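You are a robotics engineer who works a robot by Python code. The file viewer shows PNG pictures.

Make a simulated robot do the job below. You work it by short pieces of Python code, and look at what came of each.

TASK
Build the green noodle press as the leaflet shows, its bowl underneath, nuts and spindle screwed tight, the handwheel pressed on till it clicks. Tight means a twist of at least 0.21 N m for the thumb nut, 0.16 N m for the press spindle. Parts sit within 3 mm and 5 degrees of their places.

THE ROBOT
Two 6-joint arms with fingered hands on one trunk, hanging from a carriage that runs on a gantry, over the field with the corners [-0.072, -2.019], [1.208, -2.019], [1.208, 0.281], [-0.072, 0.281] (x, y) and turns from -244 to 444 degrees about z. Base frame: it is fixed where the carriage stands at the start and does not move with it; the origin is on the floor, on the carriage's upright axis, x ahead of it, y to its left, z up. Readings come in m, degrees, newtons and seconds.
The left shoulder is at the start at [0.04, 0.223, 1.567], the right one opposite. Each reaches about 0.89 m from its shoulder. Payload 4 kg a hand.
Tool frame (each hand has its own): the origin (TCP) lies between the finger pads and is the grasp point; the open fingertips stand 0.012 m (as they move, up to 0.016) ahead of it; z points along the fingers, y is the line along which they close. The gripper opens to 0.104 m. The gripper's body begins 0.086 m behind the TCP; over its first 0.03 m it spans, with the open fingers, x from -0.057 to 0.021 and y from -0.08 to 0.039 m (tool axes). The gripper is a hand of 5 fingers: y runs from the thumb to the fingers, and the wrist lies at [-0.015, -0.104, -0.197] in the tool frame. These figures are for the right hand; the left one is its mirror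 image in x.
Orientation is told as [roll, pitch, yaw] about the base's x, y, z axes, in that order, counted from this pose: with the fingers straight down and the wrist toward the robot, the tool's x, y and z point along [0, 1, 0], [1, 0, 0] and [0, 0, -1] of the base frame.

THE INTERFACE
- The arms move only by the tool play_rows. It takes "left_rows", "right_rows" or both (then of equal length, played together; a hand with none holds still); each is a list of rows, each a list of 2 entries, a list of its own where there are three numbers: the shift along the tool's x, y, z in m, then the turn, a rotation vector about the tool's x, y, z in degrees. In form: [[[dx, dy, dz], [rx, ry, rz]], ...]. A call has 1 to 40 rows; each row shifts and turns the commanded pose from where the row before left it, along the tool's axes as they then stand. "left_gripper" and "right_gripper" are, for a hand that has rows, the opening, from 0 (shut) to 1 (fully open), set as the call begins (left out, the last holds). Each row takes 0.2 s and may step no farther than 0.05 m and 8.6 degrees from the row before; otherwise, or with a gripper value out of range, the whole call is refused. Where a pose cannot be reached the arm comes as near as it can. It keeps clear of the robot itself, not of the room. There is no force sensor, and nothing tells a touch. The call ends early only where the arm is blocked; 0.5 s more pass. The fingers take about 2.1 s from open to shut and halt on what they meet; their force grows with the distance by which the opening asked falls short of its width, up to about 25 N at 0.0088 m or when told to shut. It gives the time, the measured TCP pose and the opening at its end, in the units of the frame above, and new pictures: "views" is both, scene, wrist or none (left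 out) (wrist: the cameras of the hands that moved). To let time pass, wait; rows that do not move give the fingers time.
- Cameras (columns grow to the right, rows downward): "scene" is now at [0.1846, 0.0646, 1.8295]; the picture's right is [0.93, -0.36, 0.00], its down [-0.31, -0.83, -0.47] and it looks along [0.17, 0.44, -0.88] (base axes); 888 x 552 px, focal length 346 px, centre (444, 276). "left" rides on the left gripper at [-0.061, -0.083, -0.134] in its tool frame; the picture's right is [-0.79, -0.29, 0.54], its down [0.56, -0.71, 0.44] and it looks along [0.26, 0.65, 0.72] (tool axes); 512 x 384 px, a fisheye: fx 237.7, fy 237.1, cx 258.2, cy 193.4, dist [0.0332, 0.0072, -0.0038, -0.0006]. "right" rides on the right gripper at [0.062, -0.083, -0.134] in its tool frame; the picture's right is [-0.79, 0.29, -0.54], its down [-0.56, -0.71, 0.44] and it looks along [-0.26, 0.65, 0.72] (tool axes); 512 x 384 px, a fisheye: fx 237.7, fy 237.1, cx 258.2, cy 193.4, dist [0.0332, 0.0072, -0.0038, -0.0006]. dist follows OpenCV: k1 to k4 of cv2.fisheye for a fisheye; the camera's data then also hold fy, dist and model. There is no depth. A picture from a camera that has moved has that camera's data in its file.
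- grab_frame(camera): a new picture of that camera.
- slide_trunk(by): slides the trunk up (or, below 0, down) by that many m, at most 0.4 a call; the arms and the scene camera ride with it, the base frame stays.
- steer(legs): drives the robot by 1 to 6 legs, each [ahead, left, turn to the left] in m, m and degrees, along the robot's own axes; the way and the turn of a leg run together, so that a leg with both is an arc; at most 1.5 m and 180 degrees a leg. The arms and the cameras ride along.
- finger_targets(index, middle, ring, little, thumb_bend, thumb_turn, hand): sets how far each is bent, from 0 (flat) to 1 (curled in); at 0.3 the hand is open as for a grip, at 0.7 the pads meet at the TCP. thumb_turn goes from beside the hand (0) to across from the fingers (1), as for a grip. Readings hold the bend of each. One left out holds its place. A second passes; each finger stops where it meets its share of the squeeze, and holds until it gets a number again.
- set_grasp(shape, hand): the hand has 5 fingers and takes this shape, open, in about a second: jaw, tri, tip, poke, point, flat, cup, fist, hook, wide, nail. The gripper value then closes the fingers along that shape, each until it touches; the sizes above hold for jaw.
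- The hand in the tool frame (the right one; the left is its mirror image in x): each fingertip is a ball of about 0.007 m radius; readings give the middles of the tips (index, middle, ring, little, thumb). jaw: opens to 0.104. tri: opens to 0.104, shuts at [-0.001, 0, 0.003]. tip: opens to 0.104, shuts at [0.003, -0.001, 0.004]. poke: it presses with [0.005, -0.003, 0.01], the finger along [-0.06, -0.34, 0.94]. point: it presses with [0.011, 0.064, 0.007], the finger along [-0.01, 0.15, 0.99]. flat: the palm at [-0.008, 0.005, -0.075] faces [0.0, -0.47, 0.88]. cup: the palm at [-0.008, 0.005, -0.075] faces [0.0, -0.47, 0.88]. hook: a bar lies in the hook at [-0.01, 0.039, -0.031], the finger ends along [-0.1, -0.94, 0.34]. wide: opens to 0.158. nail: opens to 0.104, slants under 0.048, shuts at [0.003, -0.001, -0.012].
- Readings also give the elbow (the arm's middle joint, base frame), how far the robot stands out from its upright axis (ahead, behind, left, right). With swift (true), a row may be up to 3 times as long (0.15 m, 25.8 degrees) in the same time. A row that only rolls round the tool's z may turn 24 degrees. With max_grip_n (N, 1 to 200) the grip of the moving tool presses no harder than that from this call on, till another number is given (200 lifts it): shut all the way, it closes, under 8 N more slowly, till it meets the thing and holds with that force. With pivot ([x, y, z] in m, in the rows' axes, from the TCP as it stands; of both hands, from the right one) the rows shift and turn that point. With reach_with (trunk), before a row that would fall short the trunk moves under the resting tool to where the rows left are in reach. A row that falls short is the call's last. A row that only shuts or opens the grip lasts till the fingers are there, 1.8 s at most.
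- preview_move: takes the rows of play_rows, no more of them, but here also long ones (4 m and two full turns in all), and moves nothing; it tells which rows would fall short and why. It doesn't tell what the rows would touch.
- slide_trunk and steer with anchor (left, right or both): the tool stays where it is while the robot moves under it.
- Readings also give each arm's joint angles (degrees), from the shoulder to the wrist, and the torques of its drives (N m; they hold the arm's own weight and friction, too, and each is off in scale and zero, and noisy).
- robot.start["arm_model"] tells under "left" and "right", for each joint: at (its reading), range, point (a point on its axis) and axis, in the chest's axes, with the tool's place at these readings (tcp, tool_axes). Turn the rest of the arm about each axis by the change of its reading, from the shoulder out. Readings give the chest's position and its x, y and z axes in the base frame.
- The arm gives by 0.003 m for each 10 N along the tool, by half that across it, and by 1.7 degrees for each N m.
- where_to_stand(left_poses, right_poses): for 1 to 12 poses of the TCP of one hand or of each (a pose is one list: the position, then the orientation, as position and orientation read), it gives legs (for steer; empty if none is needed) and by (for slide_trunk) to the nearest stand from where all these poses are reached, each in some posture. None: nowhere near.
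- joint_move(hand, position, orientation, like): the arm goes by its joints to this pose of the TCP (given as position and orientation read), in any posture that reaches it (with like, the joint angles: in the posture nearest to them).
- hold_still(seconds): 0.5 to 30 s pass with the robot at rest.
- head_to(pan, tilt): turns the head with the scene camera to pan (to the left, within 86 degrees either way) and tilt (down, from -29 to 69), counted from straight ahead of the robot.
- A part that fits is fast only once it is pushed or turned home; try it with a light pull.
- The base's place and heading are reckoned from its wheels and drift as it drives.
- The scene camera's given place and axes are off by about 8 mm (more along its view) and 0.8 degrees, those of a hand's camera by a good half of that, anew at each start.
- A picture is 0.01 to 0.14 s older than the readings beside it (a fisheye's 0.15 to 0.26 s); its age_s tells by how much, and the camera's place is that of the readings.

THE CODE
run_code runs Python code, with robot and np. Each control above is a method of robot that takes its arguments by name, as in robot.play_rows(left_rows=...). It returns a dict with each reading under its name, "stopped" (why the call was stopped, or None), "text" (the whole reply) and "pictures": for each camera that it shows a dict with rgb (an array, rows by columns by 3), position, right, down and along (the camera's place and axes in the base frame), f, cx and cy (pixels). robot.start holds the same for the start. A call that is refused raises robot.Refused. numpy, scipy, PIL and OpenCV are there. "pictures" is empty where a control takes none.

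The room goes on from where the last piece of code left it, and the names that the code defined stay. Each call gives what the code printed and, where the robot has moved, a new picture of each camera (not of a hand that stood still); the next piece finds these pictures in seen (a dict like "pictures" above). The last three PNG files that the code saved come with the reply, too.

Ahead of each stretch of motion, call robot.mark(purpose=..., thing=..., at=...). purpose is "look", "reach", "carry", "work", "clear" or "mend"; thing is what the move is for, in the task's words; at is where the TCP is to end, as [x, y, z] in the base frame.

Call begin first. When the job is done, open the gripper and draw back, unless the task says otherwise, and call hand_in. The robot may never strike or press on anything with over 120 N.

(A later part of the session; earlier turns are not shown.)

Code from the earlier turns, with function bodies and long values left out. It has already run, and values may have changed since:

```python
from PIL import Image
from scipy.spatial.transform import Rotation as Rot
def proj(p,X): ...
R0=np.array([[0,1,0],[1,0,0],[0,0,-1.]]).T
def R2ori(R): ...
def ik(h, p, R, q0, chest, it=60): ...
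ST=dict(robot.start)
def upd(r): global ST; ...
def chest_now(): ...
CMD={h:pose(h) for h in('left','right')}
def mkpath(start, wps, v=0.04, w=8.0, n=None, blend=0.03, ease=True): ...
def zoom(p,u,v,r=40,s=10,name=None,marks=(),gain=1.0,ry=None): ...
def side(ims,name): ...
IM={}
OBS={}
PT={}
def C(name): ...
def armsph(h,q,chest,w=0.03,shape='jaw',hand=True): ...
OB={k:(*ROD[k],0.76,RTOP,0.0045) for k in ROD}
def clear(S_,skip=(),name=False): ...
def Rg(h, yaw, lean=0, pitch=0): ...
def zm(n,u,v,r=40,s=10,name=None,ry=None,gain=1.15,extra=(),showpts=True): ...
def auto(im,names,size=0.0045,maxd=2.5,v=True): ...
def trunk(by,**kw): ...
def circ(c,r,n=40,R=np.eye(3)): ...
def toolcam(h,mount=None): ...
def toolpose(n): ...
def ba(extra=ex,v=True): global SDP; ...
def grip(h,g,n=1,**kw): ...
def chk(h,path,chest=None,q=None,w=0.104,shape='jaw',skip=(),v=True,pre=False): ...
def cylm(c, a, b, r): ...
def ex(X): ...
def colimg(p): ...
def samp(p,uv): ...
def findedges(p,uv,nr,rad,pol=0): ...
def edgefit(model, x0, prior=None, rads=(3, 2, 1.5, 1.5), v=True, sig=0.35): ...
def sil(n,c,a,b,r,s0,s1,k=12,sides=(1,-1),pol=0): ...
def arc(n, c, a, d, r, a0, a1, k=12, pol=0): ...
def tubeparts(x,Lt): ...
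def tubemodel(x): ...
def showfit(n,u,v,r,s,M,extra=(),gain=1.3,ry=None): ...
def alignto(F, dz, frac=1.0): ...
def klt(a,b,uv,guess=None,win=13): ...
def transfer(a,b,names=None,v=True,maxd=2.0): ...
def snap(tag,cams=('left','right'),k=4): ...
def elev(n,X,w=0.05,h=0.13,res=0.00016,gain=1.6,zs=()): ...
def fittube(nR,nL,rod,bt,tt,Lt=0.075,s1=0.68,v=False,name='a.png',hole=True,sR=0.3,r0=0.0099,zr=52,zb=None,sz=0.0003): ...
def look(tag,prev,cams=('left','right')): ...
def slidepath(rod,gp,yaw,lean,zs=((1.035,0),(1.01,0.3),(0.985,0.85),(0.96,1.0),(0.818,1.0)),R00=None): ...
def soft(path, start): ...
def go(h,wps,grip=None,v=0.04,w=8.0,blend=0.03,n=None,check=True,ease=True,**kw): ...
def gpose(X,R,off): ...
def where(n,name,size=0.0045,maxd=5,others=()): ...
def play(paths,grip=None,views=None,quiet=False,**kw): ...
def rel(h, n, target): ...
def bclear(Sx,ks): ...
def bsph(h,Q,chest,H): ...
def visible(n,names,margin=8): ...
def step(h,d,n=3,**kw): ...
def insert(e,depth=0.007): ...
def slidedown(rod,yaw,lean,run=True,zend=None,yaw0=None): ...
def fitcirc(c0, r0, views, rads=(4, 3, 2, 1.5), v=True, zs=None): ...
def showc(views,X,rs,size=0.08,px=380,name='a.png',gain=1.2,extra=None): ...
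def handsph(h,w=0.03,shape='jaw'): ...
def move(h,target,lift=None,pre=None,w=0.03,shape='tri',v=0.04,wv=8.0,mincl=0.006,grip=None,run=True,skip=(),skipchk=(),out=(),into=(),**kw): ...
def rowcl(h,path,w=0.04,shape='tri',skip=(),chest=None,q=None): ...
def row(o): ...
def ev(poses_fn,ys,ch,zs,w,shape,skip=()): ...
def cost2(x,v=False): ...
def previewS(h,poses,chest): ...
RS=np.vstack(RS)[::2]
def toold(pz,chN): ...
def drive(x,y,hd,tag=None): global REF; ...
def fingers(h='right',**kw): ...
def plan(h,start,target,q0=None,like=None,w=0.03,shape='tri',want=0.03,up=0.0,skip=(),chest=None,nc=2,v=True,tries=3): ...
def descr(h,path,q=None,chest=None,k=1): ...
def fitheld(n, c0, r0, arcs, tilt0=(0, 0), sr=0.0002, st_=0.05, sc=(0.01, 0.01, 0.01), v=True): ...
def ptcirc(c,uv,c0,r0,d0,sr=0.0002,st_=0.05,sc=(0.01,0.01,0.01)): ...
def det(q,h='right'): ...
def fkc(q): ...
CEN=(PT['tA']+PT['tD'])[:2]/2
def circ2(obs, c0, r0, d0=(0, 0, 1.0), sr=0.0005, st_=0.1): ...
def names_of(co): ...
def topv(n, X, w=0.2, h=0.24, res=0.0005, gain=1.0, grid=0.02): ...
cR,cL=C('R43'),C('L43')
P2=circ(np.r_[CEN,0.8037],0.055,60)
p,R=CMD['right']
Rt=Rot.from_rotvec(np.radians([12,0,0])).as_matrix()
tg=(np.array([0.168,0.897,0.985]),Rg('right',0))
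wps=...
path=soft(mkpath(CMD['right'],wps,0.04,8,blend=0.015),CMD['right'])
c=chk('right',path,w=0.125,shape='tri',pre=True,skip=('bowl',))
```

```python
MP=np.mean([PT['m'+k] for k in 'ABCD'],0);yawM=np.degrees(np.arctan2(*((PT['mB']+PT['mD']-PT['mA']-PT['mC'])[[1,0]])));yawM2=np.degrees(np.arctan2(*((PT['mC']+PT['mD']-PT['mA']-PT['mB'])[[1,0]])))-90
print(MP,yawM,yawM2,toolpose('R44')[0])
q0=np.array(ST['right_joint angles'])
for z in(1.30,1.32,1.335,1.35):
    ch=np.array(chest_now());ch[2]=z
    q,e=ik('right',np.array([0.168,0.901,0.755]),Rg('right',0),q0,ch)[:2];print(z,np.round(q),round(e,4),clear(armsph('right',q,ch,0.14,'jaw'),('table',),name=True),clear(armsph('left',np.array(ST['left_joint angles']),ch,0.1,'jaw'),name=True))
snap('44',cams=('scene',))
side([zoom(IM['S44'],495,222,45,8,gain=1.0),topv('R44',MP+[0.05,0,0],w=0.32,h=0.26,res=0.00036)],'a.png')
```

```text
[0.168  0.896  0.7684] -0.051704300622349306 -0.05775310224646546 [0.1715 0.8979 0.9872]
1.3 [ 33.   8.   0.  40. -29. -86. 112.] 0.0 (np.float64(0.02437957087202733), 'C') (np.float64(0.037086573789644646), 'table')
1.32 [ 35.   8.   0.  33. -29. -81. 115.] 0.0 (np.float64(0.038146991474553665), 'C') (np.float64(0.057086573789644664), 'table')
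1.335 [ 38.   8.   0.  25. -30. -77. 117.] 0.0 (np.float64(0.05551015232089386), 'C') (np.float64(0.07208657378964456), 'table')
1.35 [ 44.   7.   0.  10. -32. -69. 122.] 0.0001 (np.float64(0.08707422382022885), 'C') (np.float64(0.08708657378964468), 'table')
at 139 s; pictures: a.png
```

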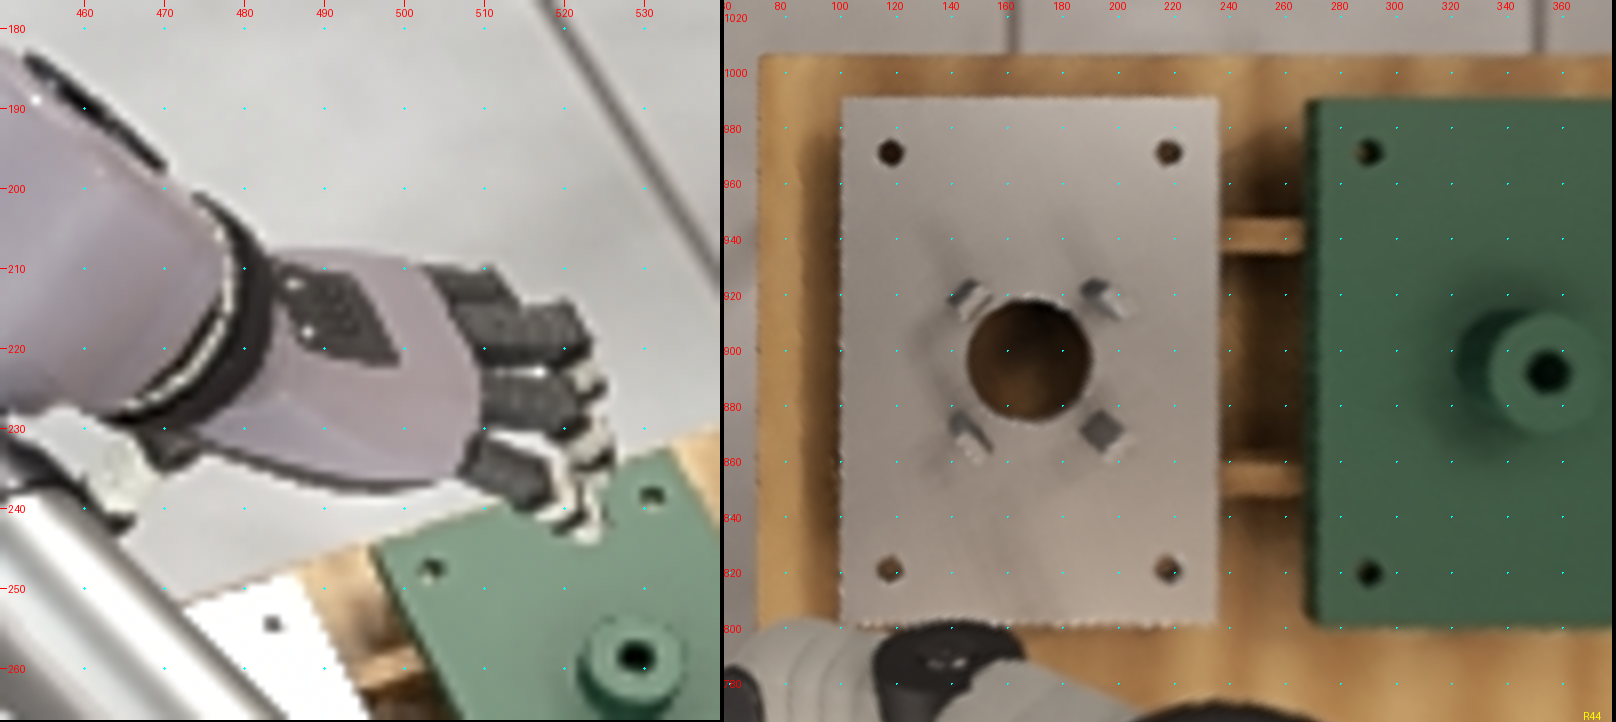

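```python
trunk(-0.16)
snap('45',cams=('right','left'));auto('R45',['mA','mB','mC','mD','gA','gB','gC','gD','boss'],maxd=4)
side([zm('R45',190,230,150,2.6),zm('L45',330,260,130,3)],'a.png')
```

```text
trunk [-0.0658, 0.2479, 1.3207] -0.1600999999999999
left [-0.1451  0.6621  0.852 ] [-50.2, -50.5, 56.6] err mm [0.9 0.3 0.9] deg 0.29 w 0.1037 q [19.8, -8.2, 0.0, 55.4, 90.2, -90.9, -75.1]
right [0.1715 0.8977 0.8279] [0.2, 0.1, -0.2] err mm [3.5 0.7 2.9] deg 0.30 w 0.1544 q [30.0, 9.1, 0.0, 55.3, -27.3, -96.4, 106.2]
R45 mA(0.7,0.4) mB MISS mC(0.4,0.2) mD(0.7,-0.4) gA(-1.1,-1.8) gB MISS gC(0.5,0.1) gD(0.6,0.2) boss MISS
at 141 s; pictures: scene, right, left, a.png
```

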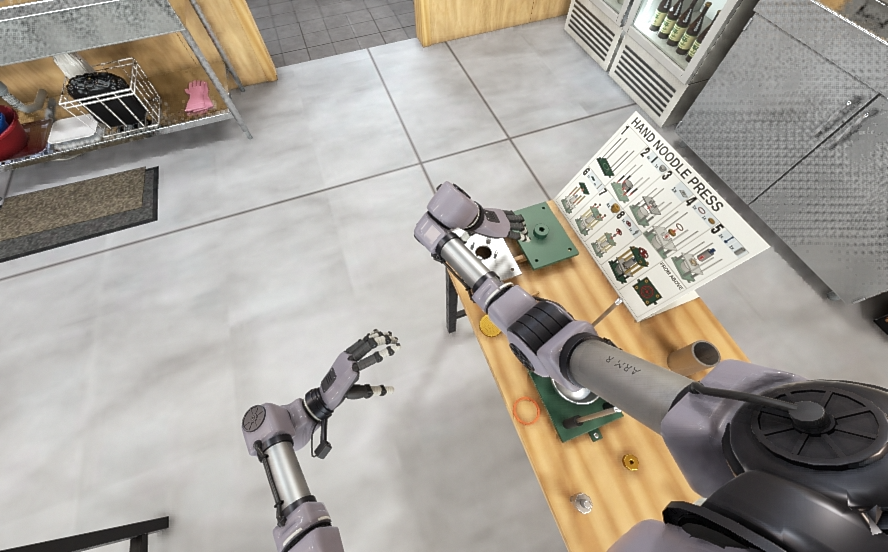

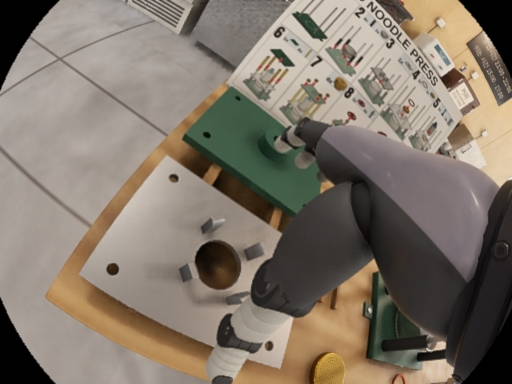

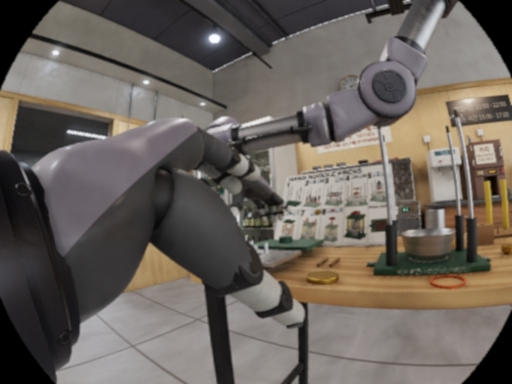

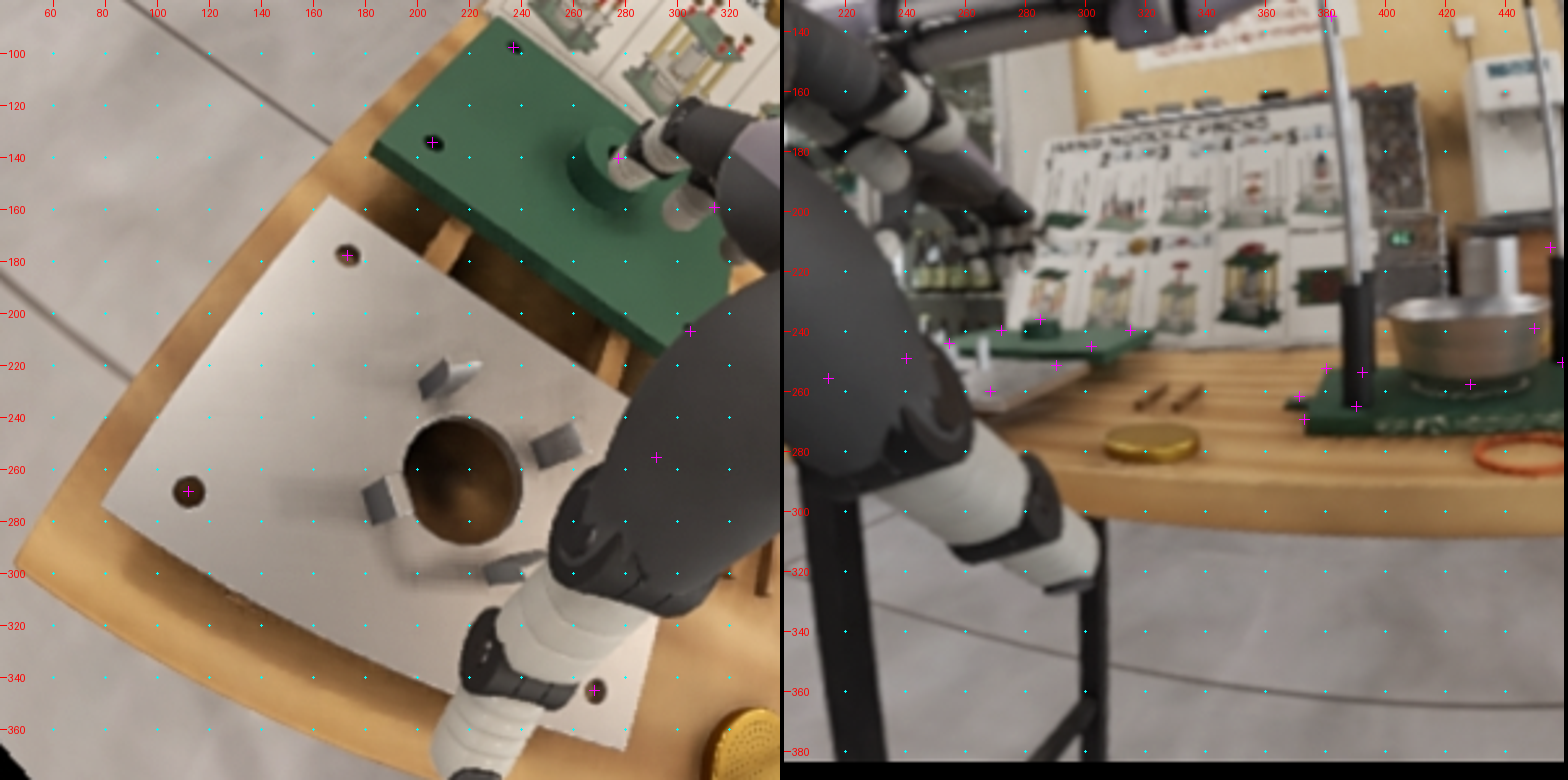

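```python
OBS.pop(('R45','gA'),None);ba(ex,v=False);MP=np.mean([PT['m'+k] for k in 'ABCD'],0)
print(MP,toolpose('R45')[0]-CMD['right'][0],R2ori(toolpose('R45')[1]))
tg=rel('right','R45',(MP+[0.0,0.0085,-0.013],Rg('right',0)));print(tg[0])
p,R=CMD['right']
path=soft(mkpath(CMD['right'],[(tg[0]+[0,0,0.035],tg[1]),(tg[0]+[0,0,0.002],tg[1])],0.02,8,blend=0.01),CMD['right'])
c=chk('right',path,w=0.15,shape='jaw',pre=True,skip=('table',));assert c['ok'] and c['cl']>0.02
play({'right':path})
snap('46',cams=('right','left'));auto('R46',['mA','mC','mD','gC','gD'],maxd=4);ba(ex,v=False)
print(toolpose('R46')[0]-MP,R2ori(toolpose('R46')[1]))
side([zm('R46',220,230,170,2.3),zm('L46',280,240,50,7.8)],'a.png')
```

```text
[0.168  0.8959 0.7685] [0.0037 0.0008 0.003 ] [ 0.1914  0.1224 -0.1618]
[0.1643 0.9036 0.7525]
chk right n 7 err 0.0000 margin 20 step 6 clear 0.022 C row 0 end [ 37.   7.   0.  29. -30. -80. 115.]  | every row is in reach
right [0.1677 0.9051 0.7563] [0.0, -0.2, -0.1] err mm [3.4 1.5 1.8] deg 0.33 w 0.1544 q [36.8, 7.8, 0.0, 30.2, -29.6, -80.7, 115.1]
R46 mA(-1.4,1.3) mC(-0.6,2.4) mD(-1.3,1.8) gC(-0.8,1.5) gD(-0.9,1.0)
[ 0.0009  0.0085 -0.0103] [-0.0935 -0.2947 -0.1609]
at 143 s; pictures: scene, right, a.png
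```

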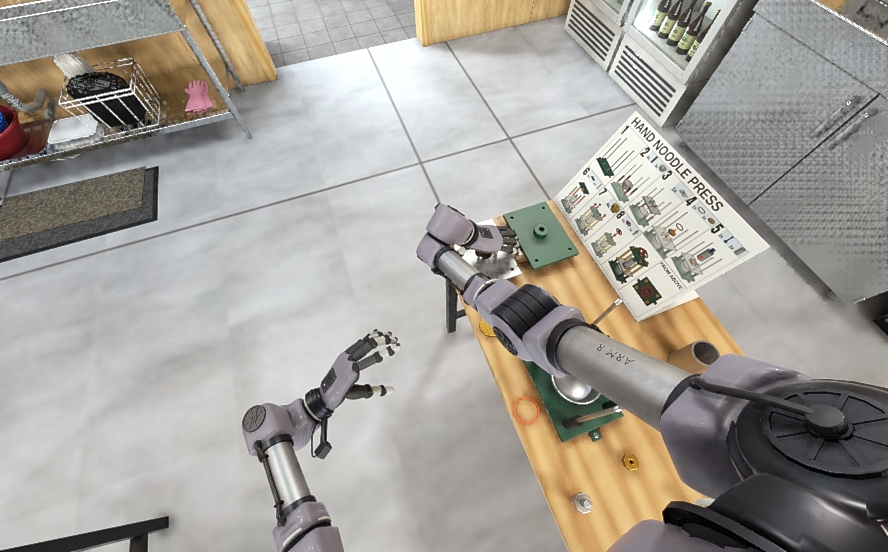

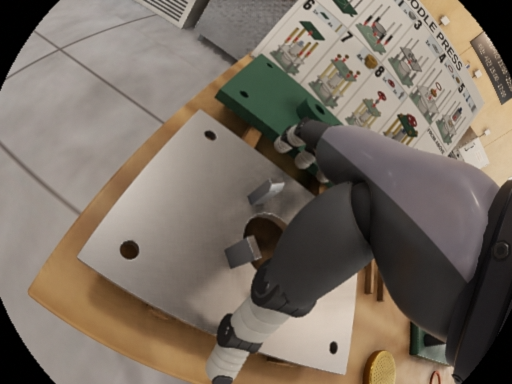

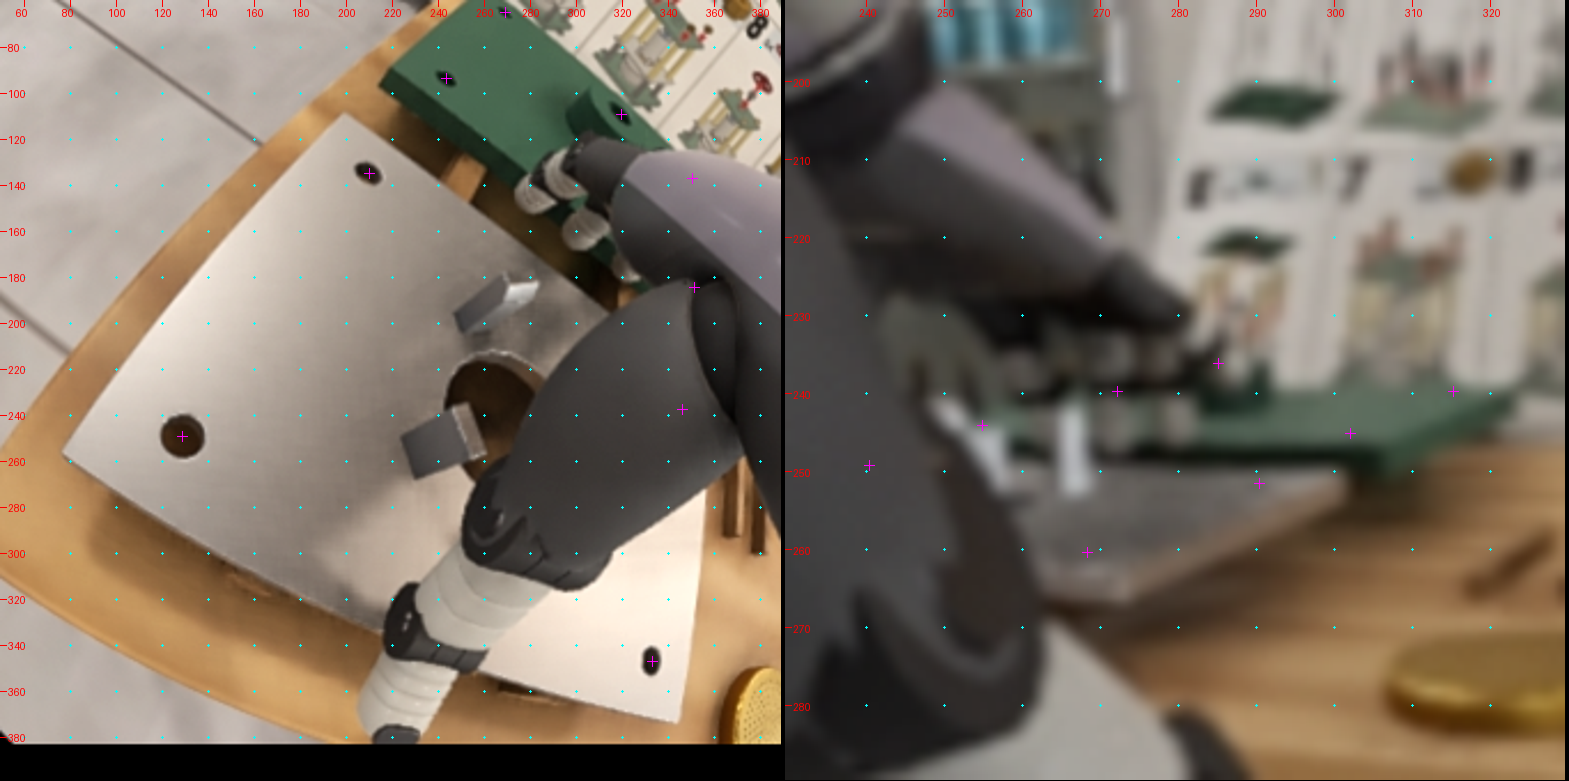

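```python
p,R=CMD['right']
play({'right':[(p+[-0.0005,0,-0.002],R),(p+[-0.0007,0,-0.0036],R)]},{'right':0.91},max_grip_n=20)
print(ST['right_fingertips'],ST['right_bend'],ST['right_grip_width'])
snap('47',cams=('right','left'));transfer('R46','R47');ba(ex,v=False)
print(toolpose('R47')[0]-MP,R2ori(toolpose('R47')[1]))
side([zm('R47',270,250,130,3),zm('L47',275,245,30,13)],'a.png')
```

```text
right [0.1669 0.9044 0.7548] [-0.1, 0.0, -0.2] err mm [3.3 0.8 3.9] deg 0.39 w 0.1474 q [37.5, 7.7, 0.0, 28.6, -29.6, -79.7, 115.6]
[[0.013, 0.0793, -0.012], [-0.0103, 0.0806, -0.0122], [-0.0332, 0.0772, -0.0115], [-0.0576, 0.0702, -0.0314], [0.0002, -0.0803, -0.0124]] [0.17, 0.17, 0.18, 0.08, 0.0, 0.97] 0.1474
R47 mA(1.5,1.0) mD(0.7,-0.4) gC(0.5,-0.3) gD(0.5,0.1)
[-0.0008  0.0093 -0.014 ] [-0.1033 -0.0638 -0.1834]
at 144 s; pictures: scene, right, a.png
```

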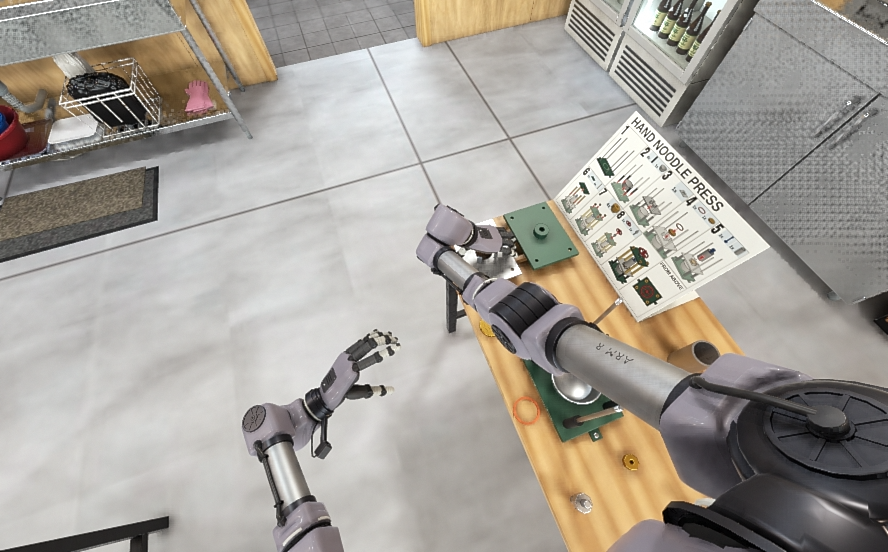

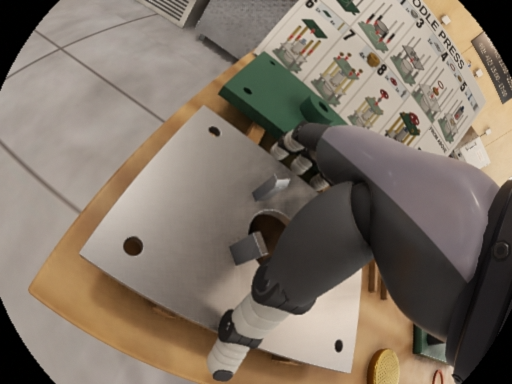

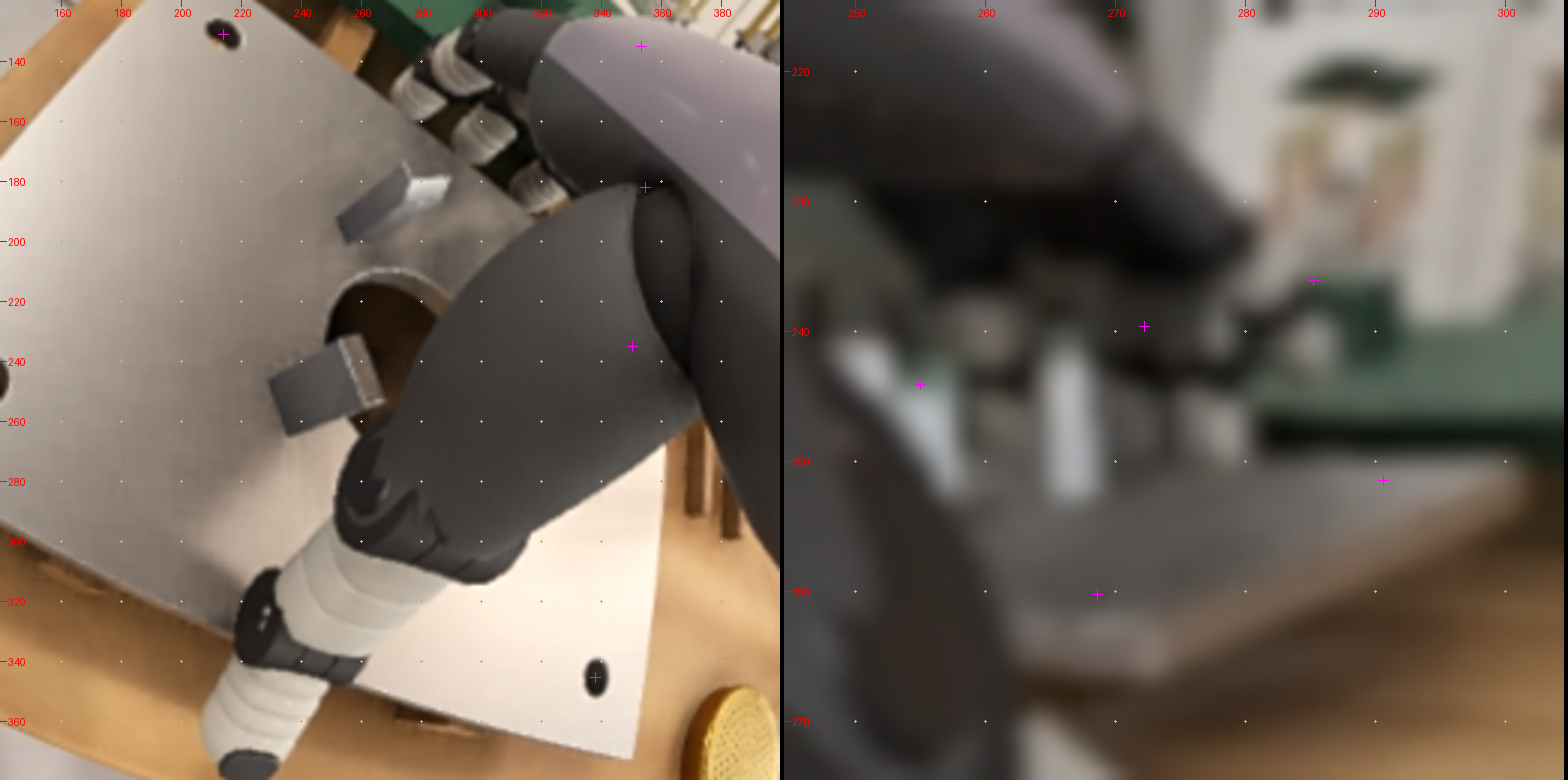

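```python
grip('right',0.78,n=2,max_grip_n=20)
snap('48',cams=('right','left'));transfer('R47','R48',names=['gC','gD']) 
side([zm('R48',220,230,170,2.3),zm('R48',290,160,45,8.7)],'a.png')
```

```text
w 0.1458 tips [[0.013, 0.0782, -0.0107], [-0.0103, 0.0806, -0.0122], [-0.0328, 0.0768, -0.0107], [-0.0576, 0.0702, -0.0314], [-0.0001, -0.0788, -0.0108]] bend [0.18, 0.18, 0.18, 0.08, 0.0, 0.97] t 144.2
R48 gC(0.6,-0.1) gD(0.5,-0.0)
at 144 s; pictures: scene, a.png
```

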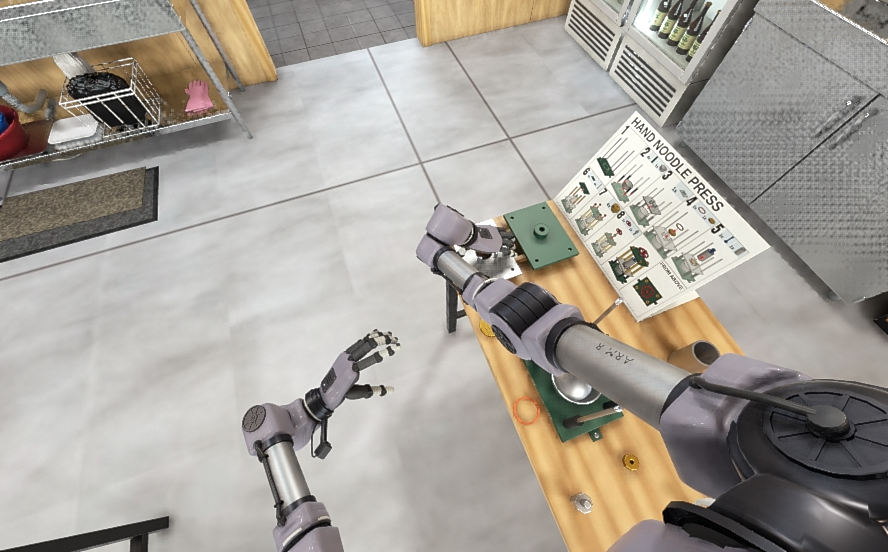

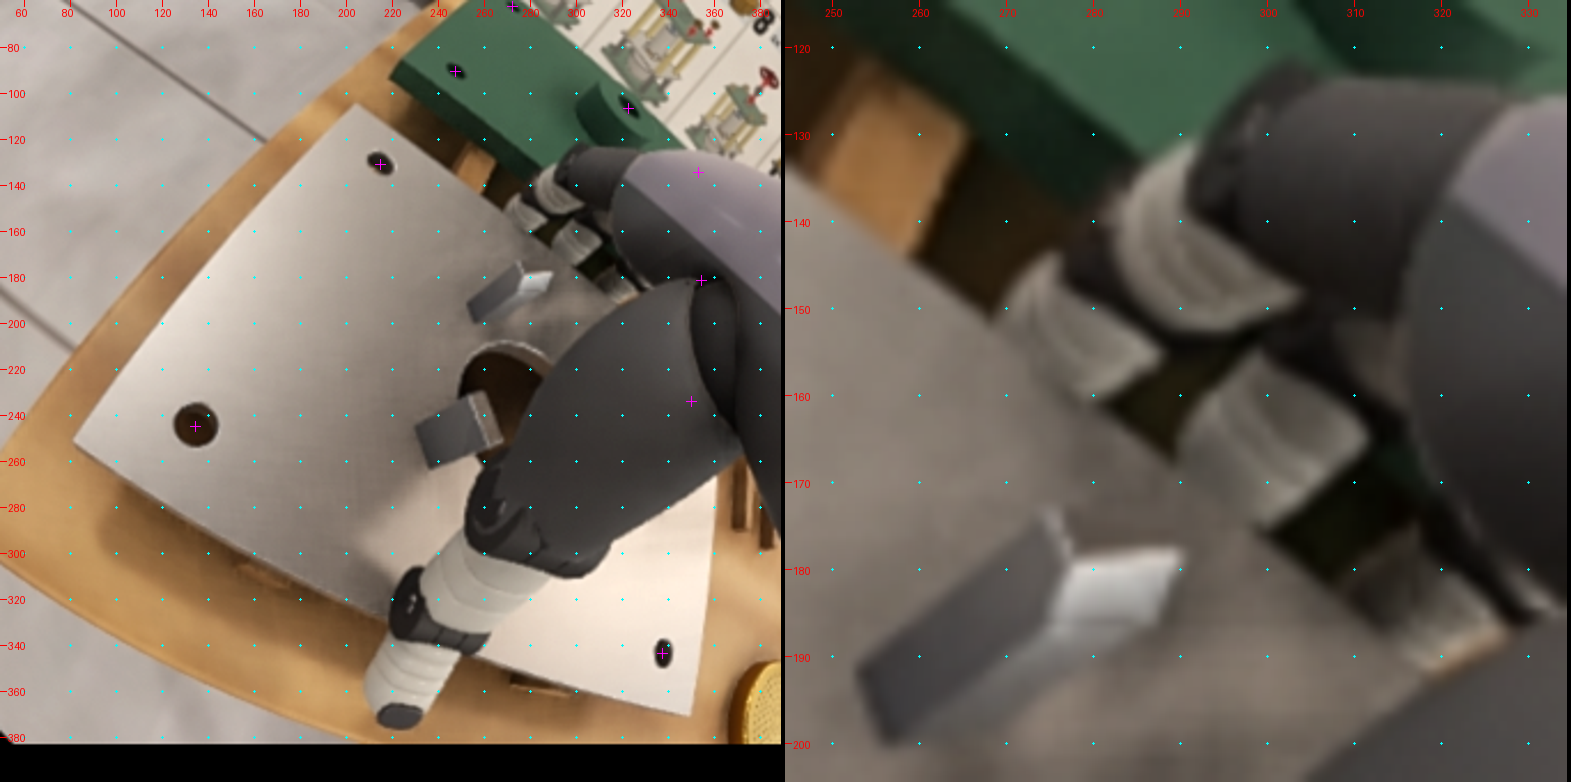

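```python
HX,HY=0.0501,0.07525
def holes_px(n,T_,names='ACD',r=None):
    # T_: (c,R) of plate in the tool frame; finds the holes' middles by their edges
    pass
PL={'A':(-HX,-HY),'B':(HX,-HY),'C':(-HX,HY),'D':(HX,HY)}
def platepose(x):
    # plate top centre and axes in the tool frame (nominal: plate x = tool y, plate y = tool x, plate z = -tool z)
    return x[:3],Rot.from_rotvec(x[3:6]*10).as_matrix()@R0.T
def edge3(n,c,a,b,k,out,pol=0):
    X=a+(b-a)*np.linspace(0,1,k)[:,None];uv=proj(c,X);t=proj(c,X+1e-4*(b-a)/np.linalg.norm(b-a))-uv;t/=np.linalg.norm(t,axis=1,keepdims=True);nr=np.c_[-t[:,1],t[:,0]]
    nr*=np.sign(((proj(c,X+1e-3*out)-uv)*nr).sum(1))[:,None];return [(n,uv,nr,pol)]
def platemodel(n,c,cen_,Rp,W,L_,rh,edges=True,holes='ACD'):
    X=lambda a,b:cen_+Rp@[a,b,0.];M=[]
    for k in holes: M+=arc(n,c,X(*PL[k]),Rp[:,2],rh,0,345,24,pol=1)
    if edges:
        M+=edge3(n,c,X(-W+0.004,L_),X(W-0.004,L_),24,Rp[:,1])+edge3(n,c,X(W,L_-0.004),X(W,0.052),10,Rp[:,0])+edge3(n,c,X(-W,L_-0.004),X(-W,0.03),16,-Rp[:,0])
        M+=edge3(n,c,X(-W,-L_+0.004),X(-W,-0.06),8,-Rp[:,0])+edge3(n,c,X(-W+0.004,-L_),X(-0.01,-L_),12,-Rp[:,1])
    return M
def fitplate(n,x0,dims=(0.068,0.095,0.0047),sd=0.001,show=True,edges=True,rads=(4,3,2,1.5)):
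    tc=toolcam('right')
    def model(x):
        a,B=platepose(x);return platemodel(n,tc,a,B,*x[6:9],edges=edges)
    x=edgefit(model,np.r_[x0[:6],dims],prior=lambda y:(y[6:9]-dims)/sd,rads=rads)
    a,B=platepose(x);print('centre',(a*1e3).round(2),'rot deg (tool xyz)',np.degrees(x[3:6]*10).round(2))
    return x,model(x)
ba(ex,v=False);p,R=toolpose('R48');x0=np.r_[R.T@(MP-p),0,0,0];print(x0)
xp48,M=fitplate('R48',x0)
robot.mark(purpose='carry',thing='middle plate',at=[float(CEN[0]),float(CEN[1]+0.009),0.82])
step('right',[0,0,0.013],3);print(ST['right_fingertips'],ST['right_grip_width'],ST['right_joint torques'])
snap('49');transfer('R48','R49',names=['gC','gD'])
xp49,M=fitplate('R49',xp48,dims=xp48[6:9],sd=0.0001)
side([showfit('R49',220,230,170,2.3,M),zm('L49',280,245,35,11.1,showpts=False)],'a.png')
```

```text
[-0.01    0.0024 -0.0131  0.      0.      0.    ]
fit mm [ -9.91   1.99 -13.67  -0.05   0.09  -0.17  68.12  95.05   4.72] sd [0.05 0.07 0.09 0.22 0.19 0.05 0.07 0.07 0.03] rms 0.63
centre [ -9.91   1.99 -13.67] rot deg (tool xyz) [-0.03  0.05 -0.1 ]
right [0.1665 0.9032 0.7663] [-0.3, -0.3, -0.1] err mm [ 2.9 -0.4  2.4] deg 0.34 w 0.142 q [35.5, 7.8, 0.0, 34.6, -29.2, -83.4, 113.6]
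[[0.0133, 0.0739, -0.0091], [-0.0093, 0.0783, -0.0107], [-0.0326, 0.0738, -0.0087], [-0.0573, 0.0679, -0.0284], [-0.0003, -0.0721, -0.0057]] 0.142 [17.09, 4.05, -0.13, 5.55, -1.43, -0.23, 0.38]
R49 gC(0.6,0.9) gD(0.6,0.3)
fit mm [-11.53  -1.2  -19.24  -2.8   -0.42   0.18  68.06  95.03   4.73] sd [0.14 0.11 0.13 0.66 0.63 0.14 0.09 0.08 0.08] rms 0.95
centre [-11.53  -1.2  -19.24] rot deg (tool xyz) [-1.6  -0.24  0.1 ]
at 146 s; pictures: scene, right, a.png
```

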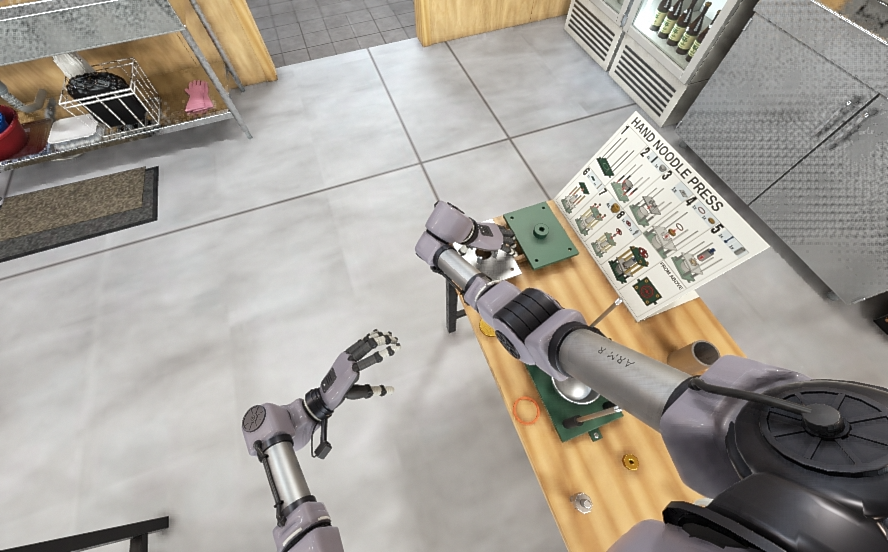

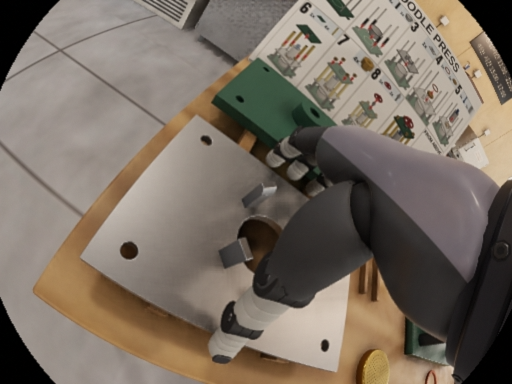

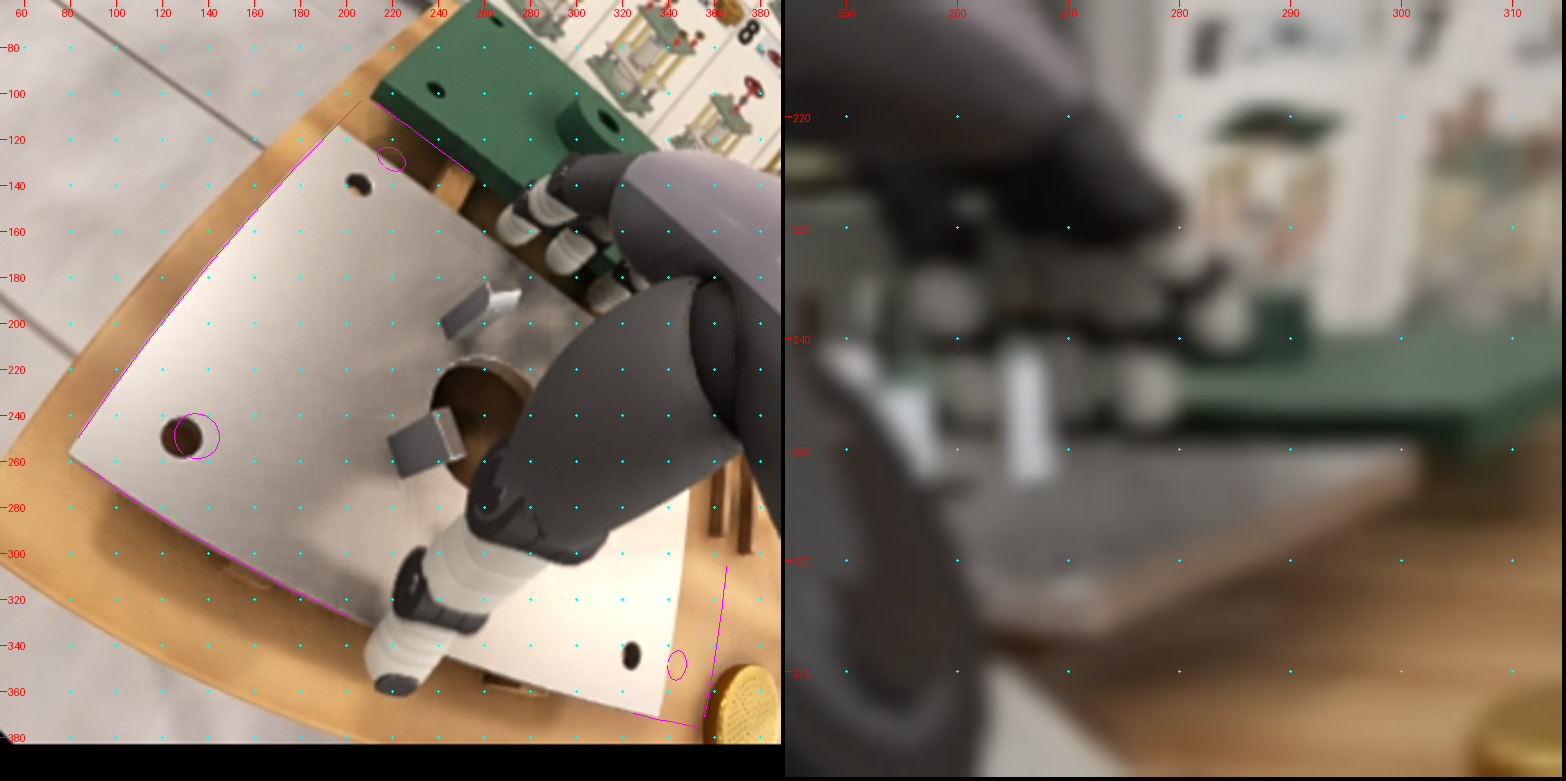

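```python
ba(ex,v=False);p,R=toolpose('R49');x0=np.r_[R.T@(MP-p),0,0,0]
xp49,M=fitplate('R49',x0,dims=xp48[6:9],sd=0.0001);a,B=platepose(xp49);print('plate now',p+R@a,MP,np.degrees(Rot.from_matrix(R@B).as_rotvec()))
def lugs(cen_,ri=0.029,th=0.003,w=0.012,h=0.02,fl=0.007,fa=30):
    o=[]
    for an in(45,135,225,315):
        e=np.array([np.cos(np.radians(an)),np.sin(np.radians(an)),0]);t=np.array([-e[1],e[0],0]);z=np.array([0,0,1.]);f=np.cos(np.radians(fa))*z+np.sin(np.radians(fa))*e
        for r_ in(ri,ri+th):
            b=cen_+r_*e;o.append(np.array([b-t*w/2,b-t*w/2+z*h,b-t*w/2+z*h+f*fl,b+t*w/2+z*h+f*fl,b+t*w/2+z*h,b+t*w/2,b-t*w/2]))
    return o
def showlug(n,u,v,r,s,**kw):
    return zoom(IM[n],u,v,r,s,marks=[proj(C(n),a) for a in lugs(MP,**kw)],gain=1.3)
side([showlug('R46',255,222,50,7.8),showlug('R45',228,260,50,7.8)],'a.png')
side([zoom(IM['R46'],255,222,50,7.8,gain=1.3),zoom(IM['R45'],228,260,50,7.8,gain=1.3)],'b.png')
```

```text
fit mm [-8.15  0.77 -1.72  0.44  0.2  -0.22 68.16 95.05  4.7 ] sd [0.05 0.06 0.09 0.24 0.21 0.06 0.06 0.06 0.03] rms 0.64
centre [-8.15  0.77 -1.72] rot deg (tool xyz) [ 0.25  0.11 -0.13]
plate now [0.1674 0.8955 0.7688] [0.168  0.8959 0.7685] [-0.1346  0.0189  0.0183]
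at 146 s; pictures: a.png, b.png
```

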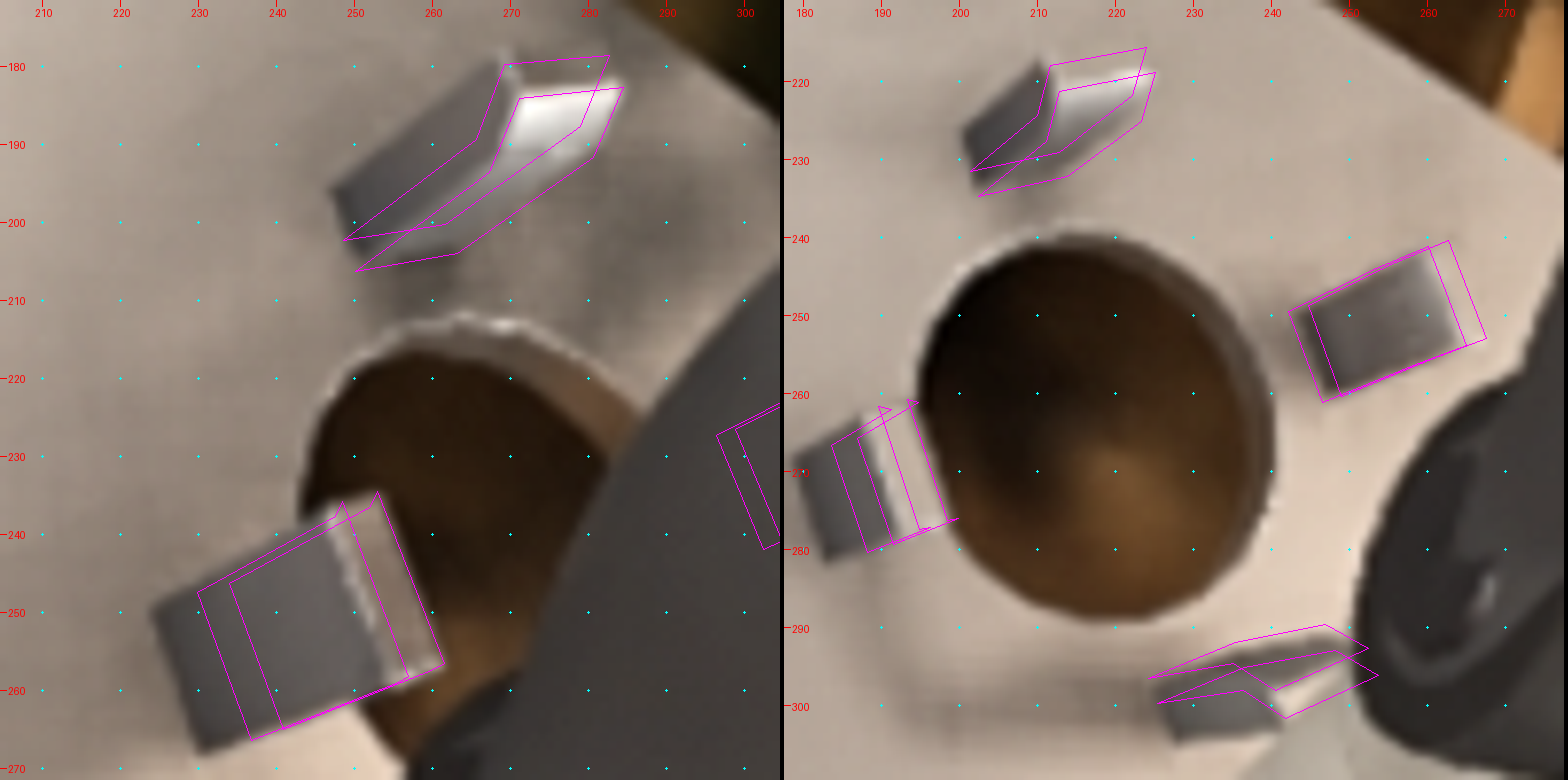

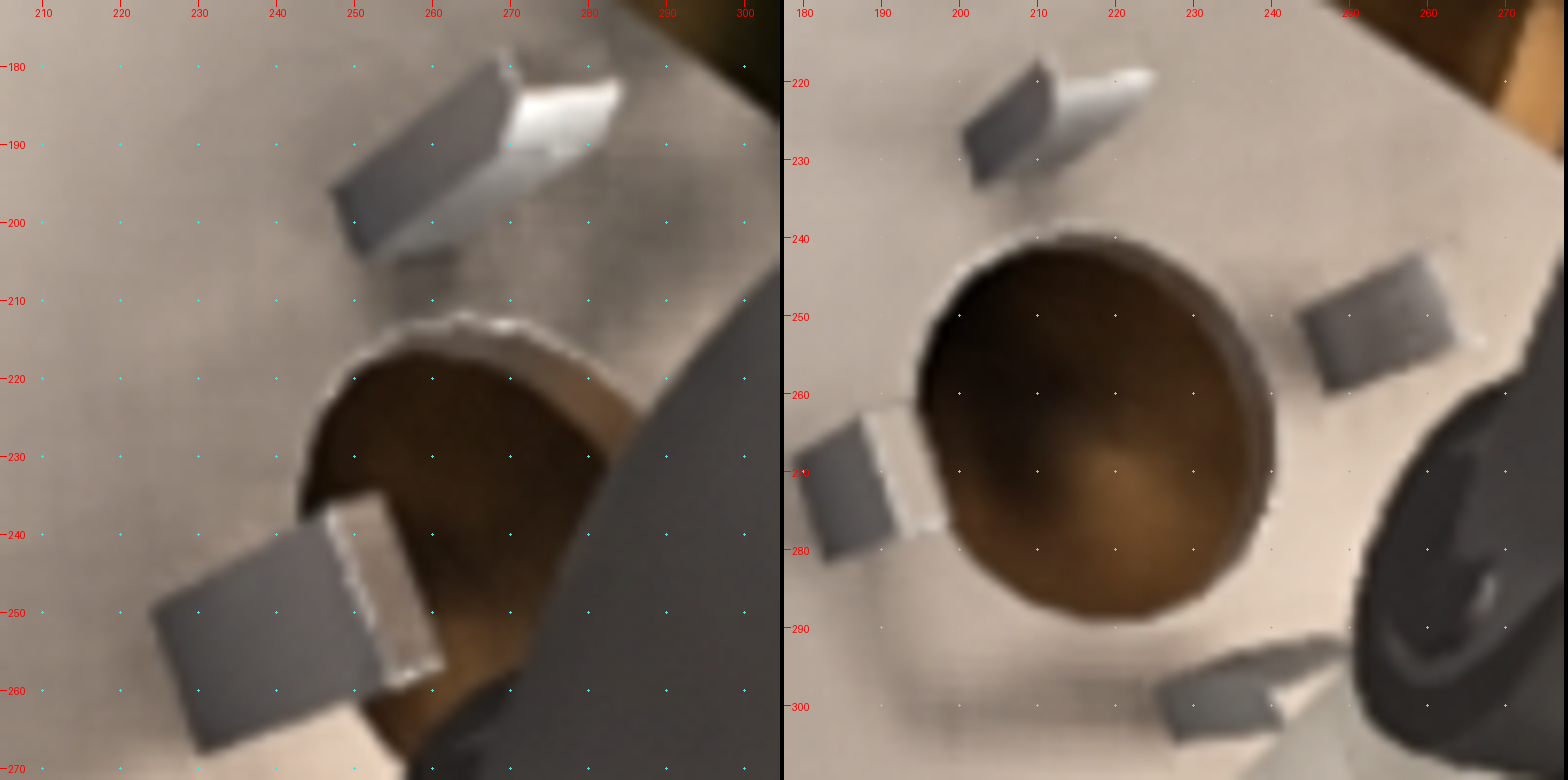

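```python
LUGO=np.array([0,0,0.001])  # point of the tool that goes to the plate's axis at 17 mm over its top
ZMP=0.8265+0.006
q0=np.array(ST['right_joint angles']);ch0=np.array(chest_now())
print(RS if 'RS' in globals() and False else '', [ (j['range']) for j in robot.start['arm_model']['right']['joints']] if 'joints' in robot.start['arm_model']['right'] else robot.start['arm_model']['right'].keys())
def cage(yaw,lean,w=0.085,z0=ZMP+0.017):
    R=Rg('right',yaw,lean);H=handsph('right',w,'tri');o={}
    for z in np.arange(z0,1.06,0.01):
        p=np.r_[CEN,z]-R@LUGO;S=np.c_[H[:,:3]@R.T+p,H[:,3]]
        for k in 'ABCD':
            d=clear(S,[j for j in OB if j!=k]);o[k]=min(o.get(k,9),d)
    return {k:round(v*1e3) for k,v in o.items()}
for yaw,lean in((45,-10),(45,-15),(45,-20),(45,-25),(45,-30),(-45,30),(-45,35),(-45,40),(-45,-20),(-45,-25)):
    R=Rg('right',yaw,lean);o=[]
    for X,zs in((MP+[0,0,0.017],(1.32,1.36)),(np.r_[CEN,1.06],(1.55,1.61)),(np.r_[CEN,ZMP+0.017],(1.48,))):
        for z in zs:
            ch=ch0.copy();ch[2]=z;q,e=ik('right',X-R@LUGO,R,q0,ch)[:2];cl=clear(armsph('right',q,ch,0.085,'tri'),('table',),name=True)
            o.append('%.2f:%s e%.0f %.0f%s'%(z,np.delete(np.round(q).astype(int),2).tolist(),e*1e3,cl[0]*1e3,cl[1]))
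    print(yaw,lean,cage(yaw,lean));print('   ','\n    '.join(o))
```

```text
dict_keys(['at', 'range', 'point', 'axis', 'slides', 'tcp', 'tool_axes'])
45 -10 {'A': -12, 'B': 40, 'C': 46, 'D': 22}
    1.32:[21, 9, 62, -30, -75, 67] e0 11C
    1.36:[22, 9, 52, -32, -68, 71] e0 16C
    1.55:[-46, -4, 128, -41, -76, 68] e0 45D
    1.61:[-44, -3, 116, -42, -69, 76] e0 45D
    1.48:[-39, -1, 98, -46, -60, 86] e0 -12A
45 -15 {'A': 0, 'B': 43, 'C': 39, 'D': 23}
    1.32:[24, 8, 56, -33, -77, 65] e0 18C
    1.36:[26, 8, 45, -35, -70, 71] e0 27C
    1.55:[-42, -6, 127, -44, -81, 64] e0 44D
    1.61:[-41, -4, 115, -44, -74, 72] e0 44D
    1.48:[-36, -3, 97, -47, -65, 83] e0 0A
45 -20 {'A': 13, 'B': 47, 'C': 31, 'D': 23}
    1.32:[27, 7, 50, -36, -79, 64] e0 25C
    1.36:[30, 7, 38, -38, -71, 71] e0 42C
    1.55:[-39, -7, 125, -47, -85, 60] e0 44D
    1.61:[-38, -5, 113, -47, -78, 69] e0 44D
    1.48:[-34, -3, 95, -48, -69, 79] e0 13A
45 -25 {'A': 24, 'B': 52, 'C': 25, 'D': 23}
    1.32:[31, 6, 43, -39, -79, 64] e0 33C
    1.36:[35, 6, 27, -41, -71, 72] e0 62C
    1.55:[-36, -8, 122, -50, -88, 57] e0 44D
    1.61:[-35, -6, 110, -49, -82, 65] e0 44D
    1.48:[-31, -4, 92, -50, -74, 77] e0 23D
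45 -30 {'A': 31, 'B': 56, 'C': 18, 'D': 23}
    1.32:[35, 6, 34, -42, -80, 65] e0 47C
    1.36:[46, 6, 6, -47, -67, 78] e0 106C
    1.55:[-34, -9, 119, -53, -91, 54] e0 44D
    1.61:[-33, -7, 108, -52, -85, 63] e0 44D
    1.48:[-28, -5, 90, -52, -77, 74] e0 18C
-45 30 {'A': -11, 'B': 23, 'C': 10, 'D': 82}
    1.32:[42, 4, 20, -36, -89, 172] e7 81C
    1.36:[48, 3, 2, -37, -79, 172] e27 123C
    1.55:[-31, -12, 115, -52, -105, 158] e0 42A
    1.61:[-30, -10, 104, -48, -99, 167] e0 42A
    1.48:[-25, -8, 86, -45, -91, 172] e29 -10A
-45 35 {'A': -14, 'B': 23, 'C': 23, 'D': 82}
    1.32:[41, 3, 19, -40, -88, 172] e32 81C
    1.36:[48, 3, 2, -41, -77, 172] e52 126C
    1.55:[-32, -14, 113, -57, -101, 163] e0 37A
    1.61:[-30, -12, 101, -53, -96, 172] e0 37A
    1.48:[-25, -9, 83, -50, -89, 172] e57 -14A
-45 40 {'A': -17, 'B': 23, 'C': 31, 'D': 81}
    1.32:[41, 2, 18, -44, -87, 172] e61 83C
    1.36:[44, 2, 5, -47, -79, 172] e130 113C
    1.55:[-33, -16, 111, -62, -98, 168] e0 33A
    1.61:[-31, -13, 98, -58, -94, 172] e25 33A
    1.48:[-25, -10, 80, -55, -87, 172] e88 -17A
-45 -20 {'A': 39, 'B': 28, 'C': -19, 'D': 24}
    1.32:[59, 14, 2, -2, -100, 133] e65 137C
    1.36:[56, 13, 2, -2, -97, 133] e84 149C
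    1.55:[-25, 31, 127, 45, -115, 172] e141 41C
    1.61:[-22, 20, 112, 26, -115, 161] e99 31C
    1.48:[-17, 14, 92, 15, -115, 151] e8 -20C
-45 -25 {'A': 43, 'B': 28, 'C': -9, 'D': 15}
    1.32:[59, 14, 2, 0, -103, 129] e78 137C
    1.36:[56, 14, 2, 0, -100, 129] e96 149C
    1.55:[-24, 35, 125, 54, -115, 172] e123 49C
    1.61:[-21, 24, 111, 35, -115, 161] e100 30C
    1.48:[-16, 16, 90, 21, -115, 149] e17 -9C
at 146 s; pictures: none, as the robot has not moved
```

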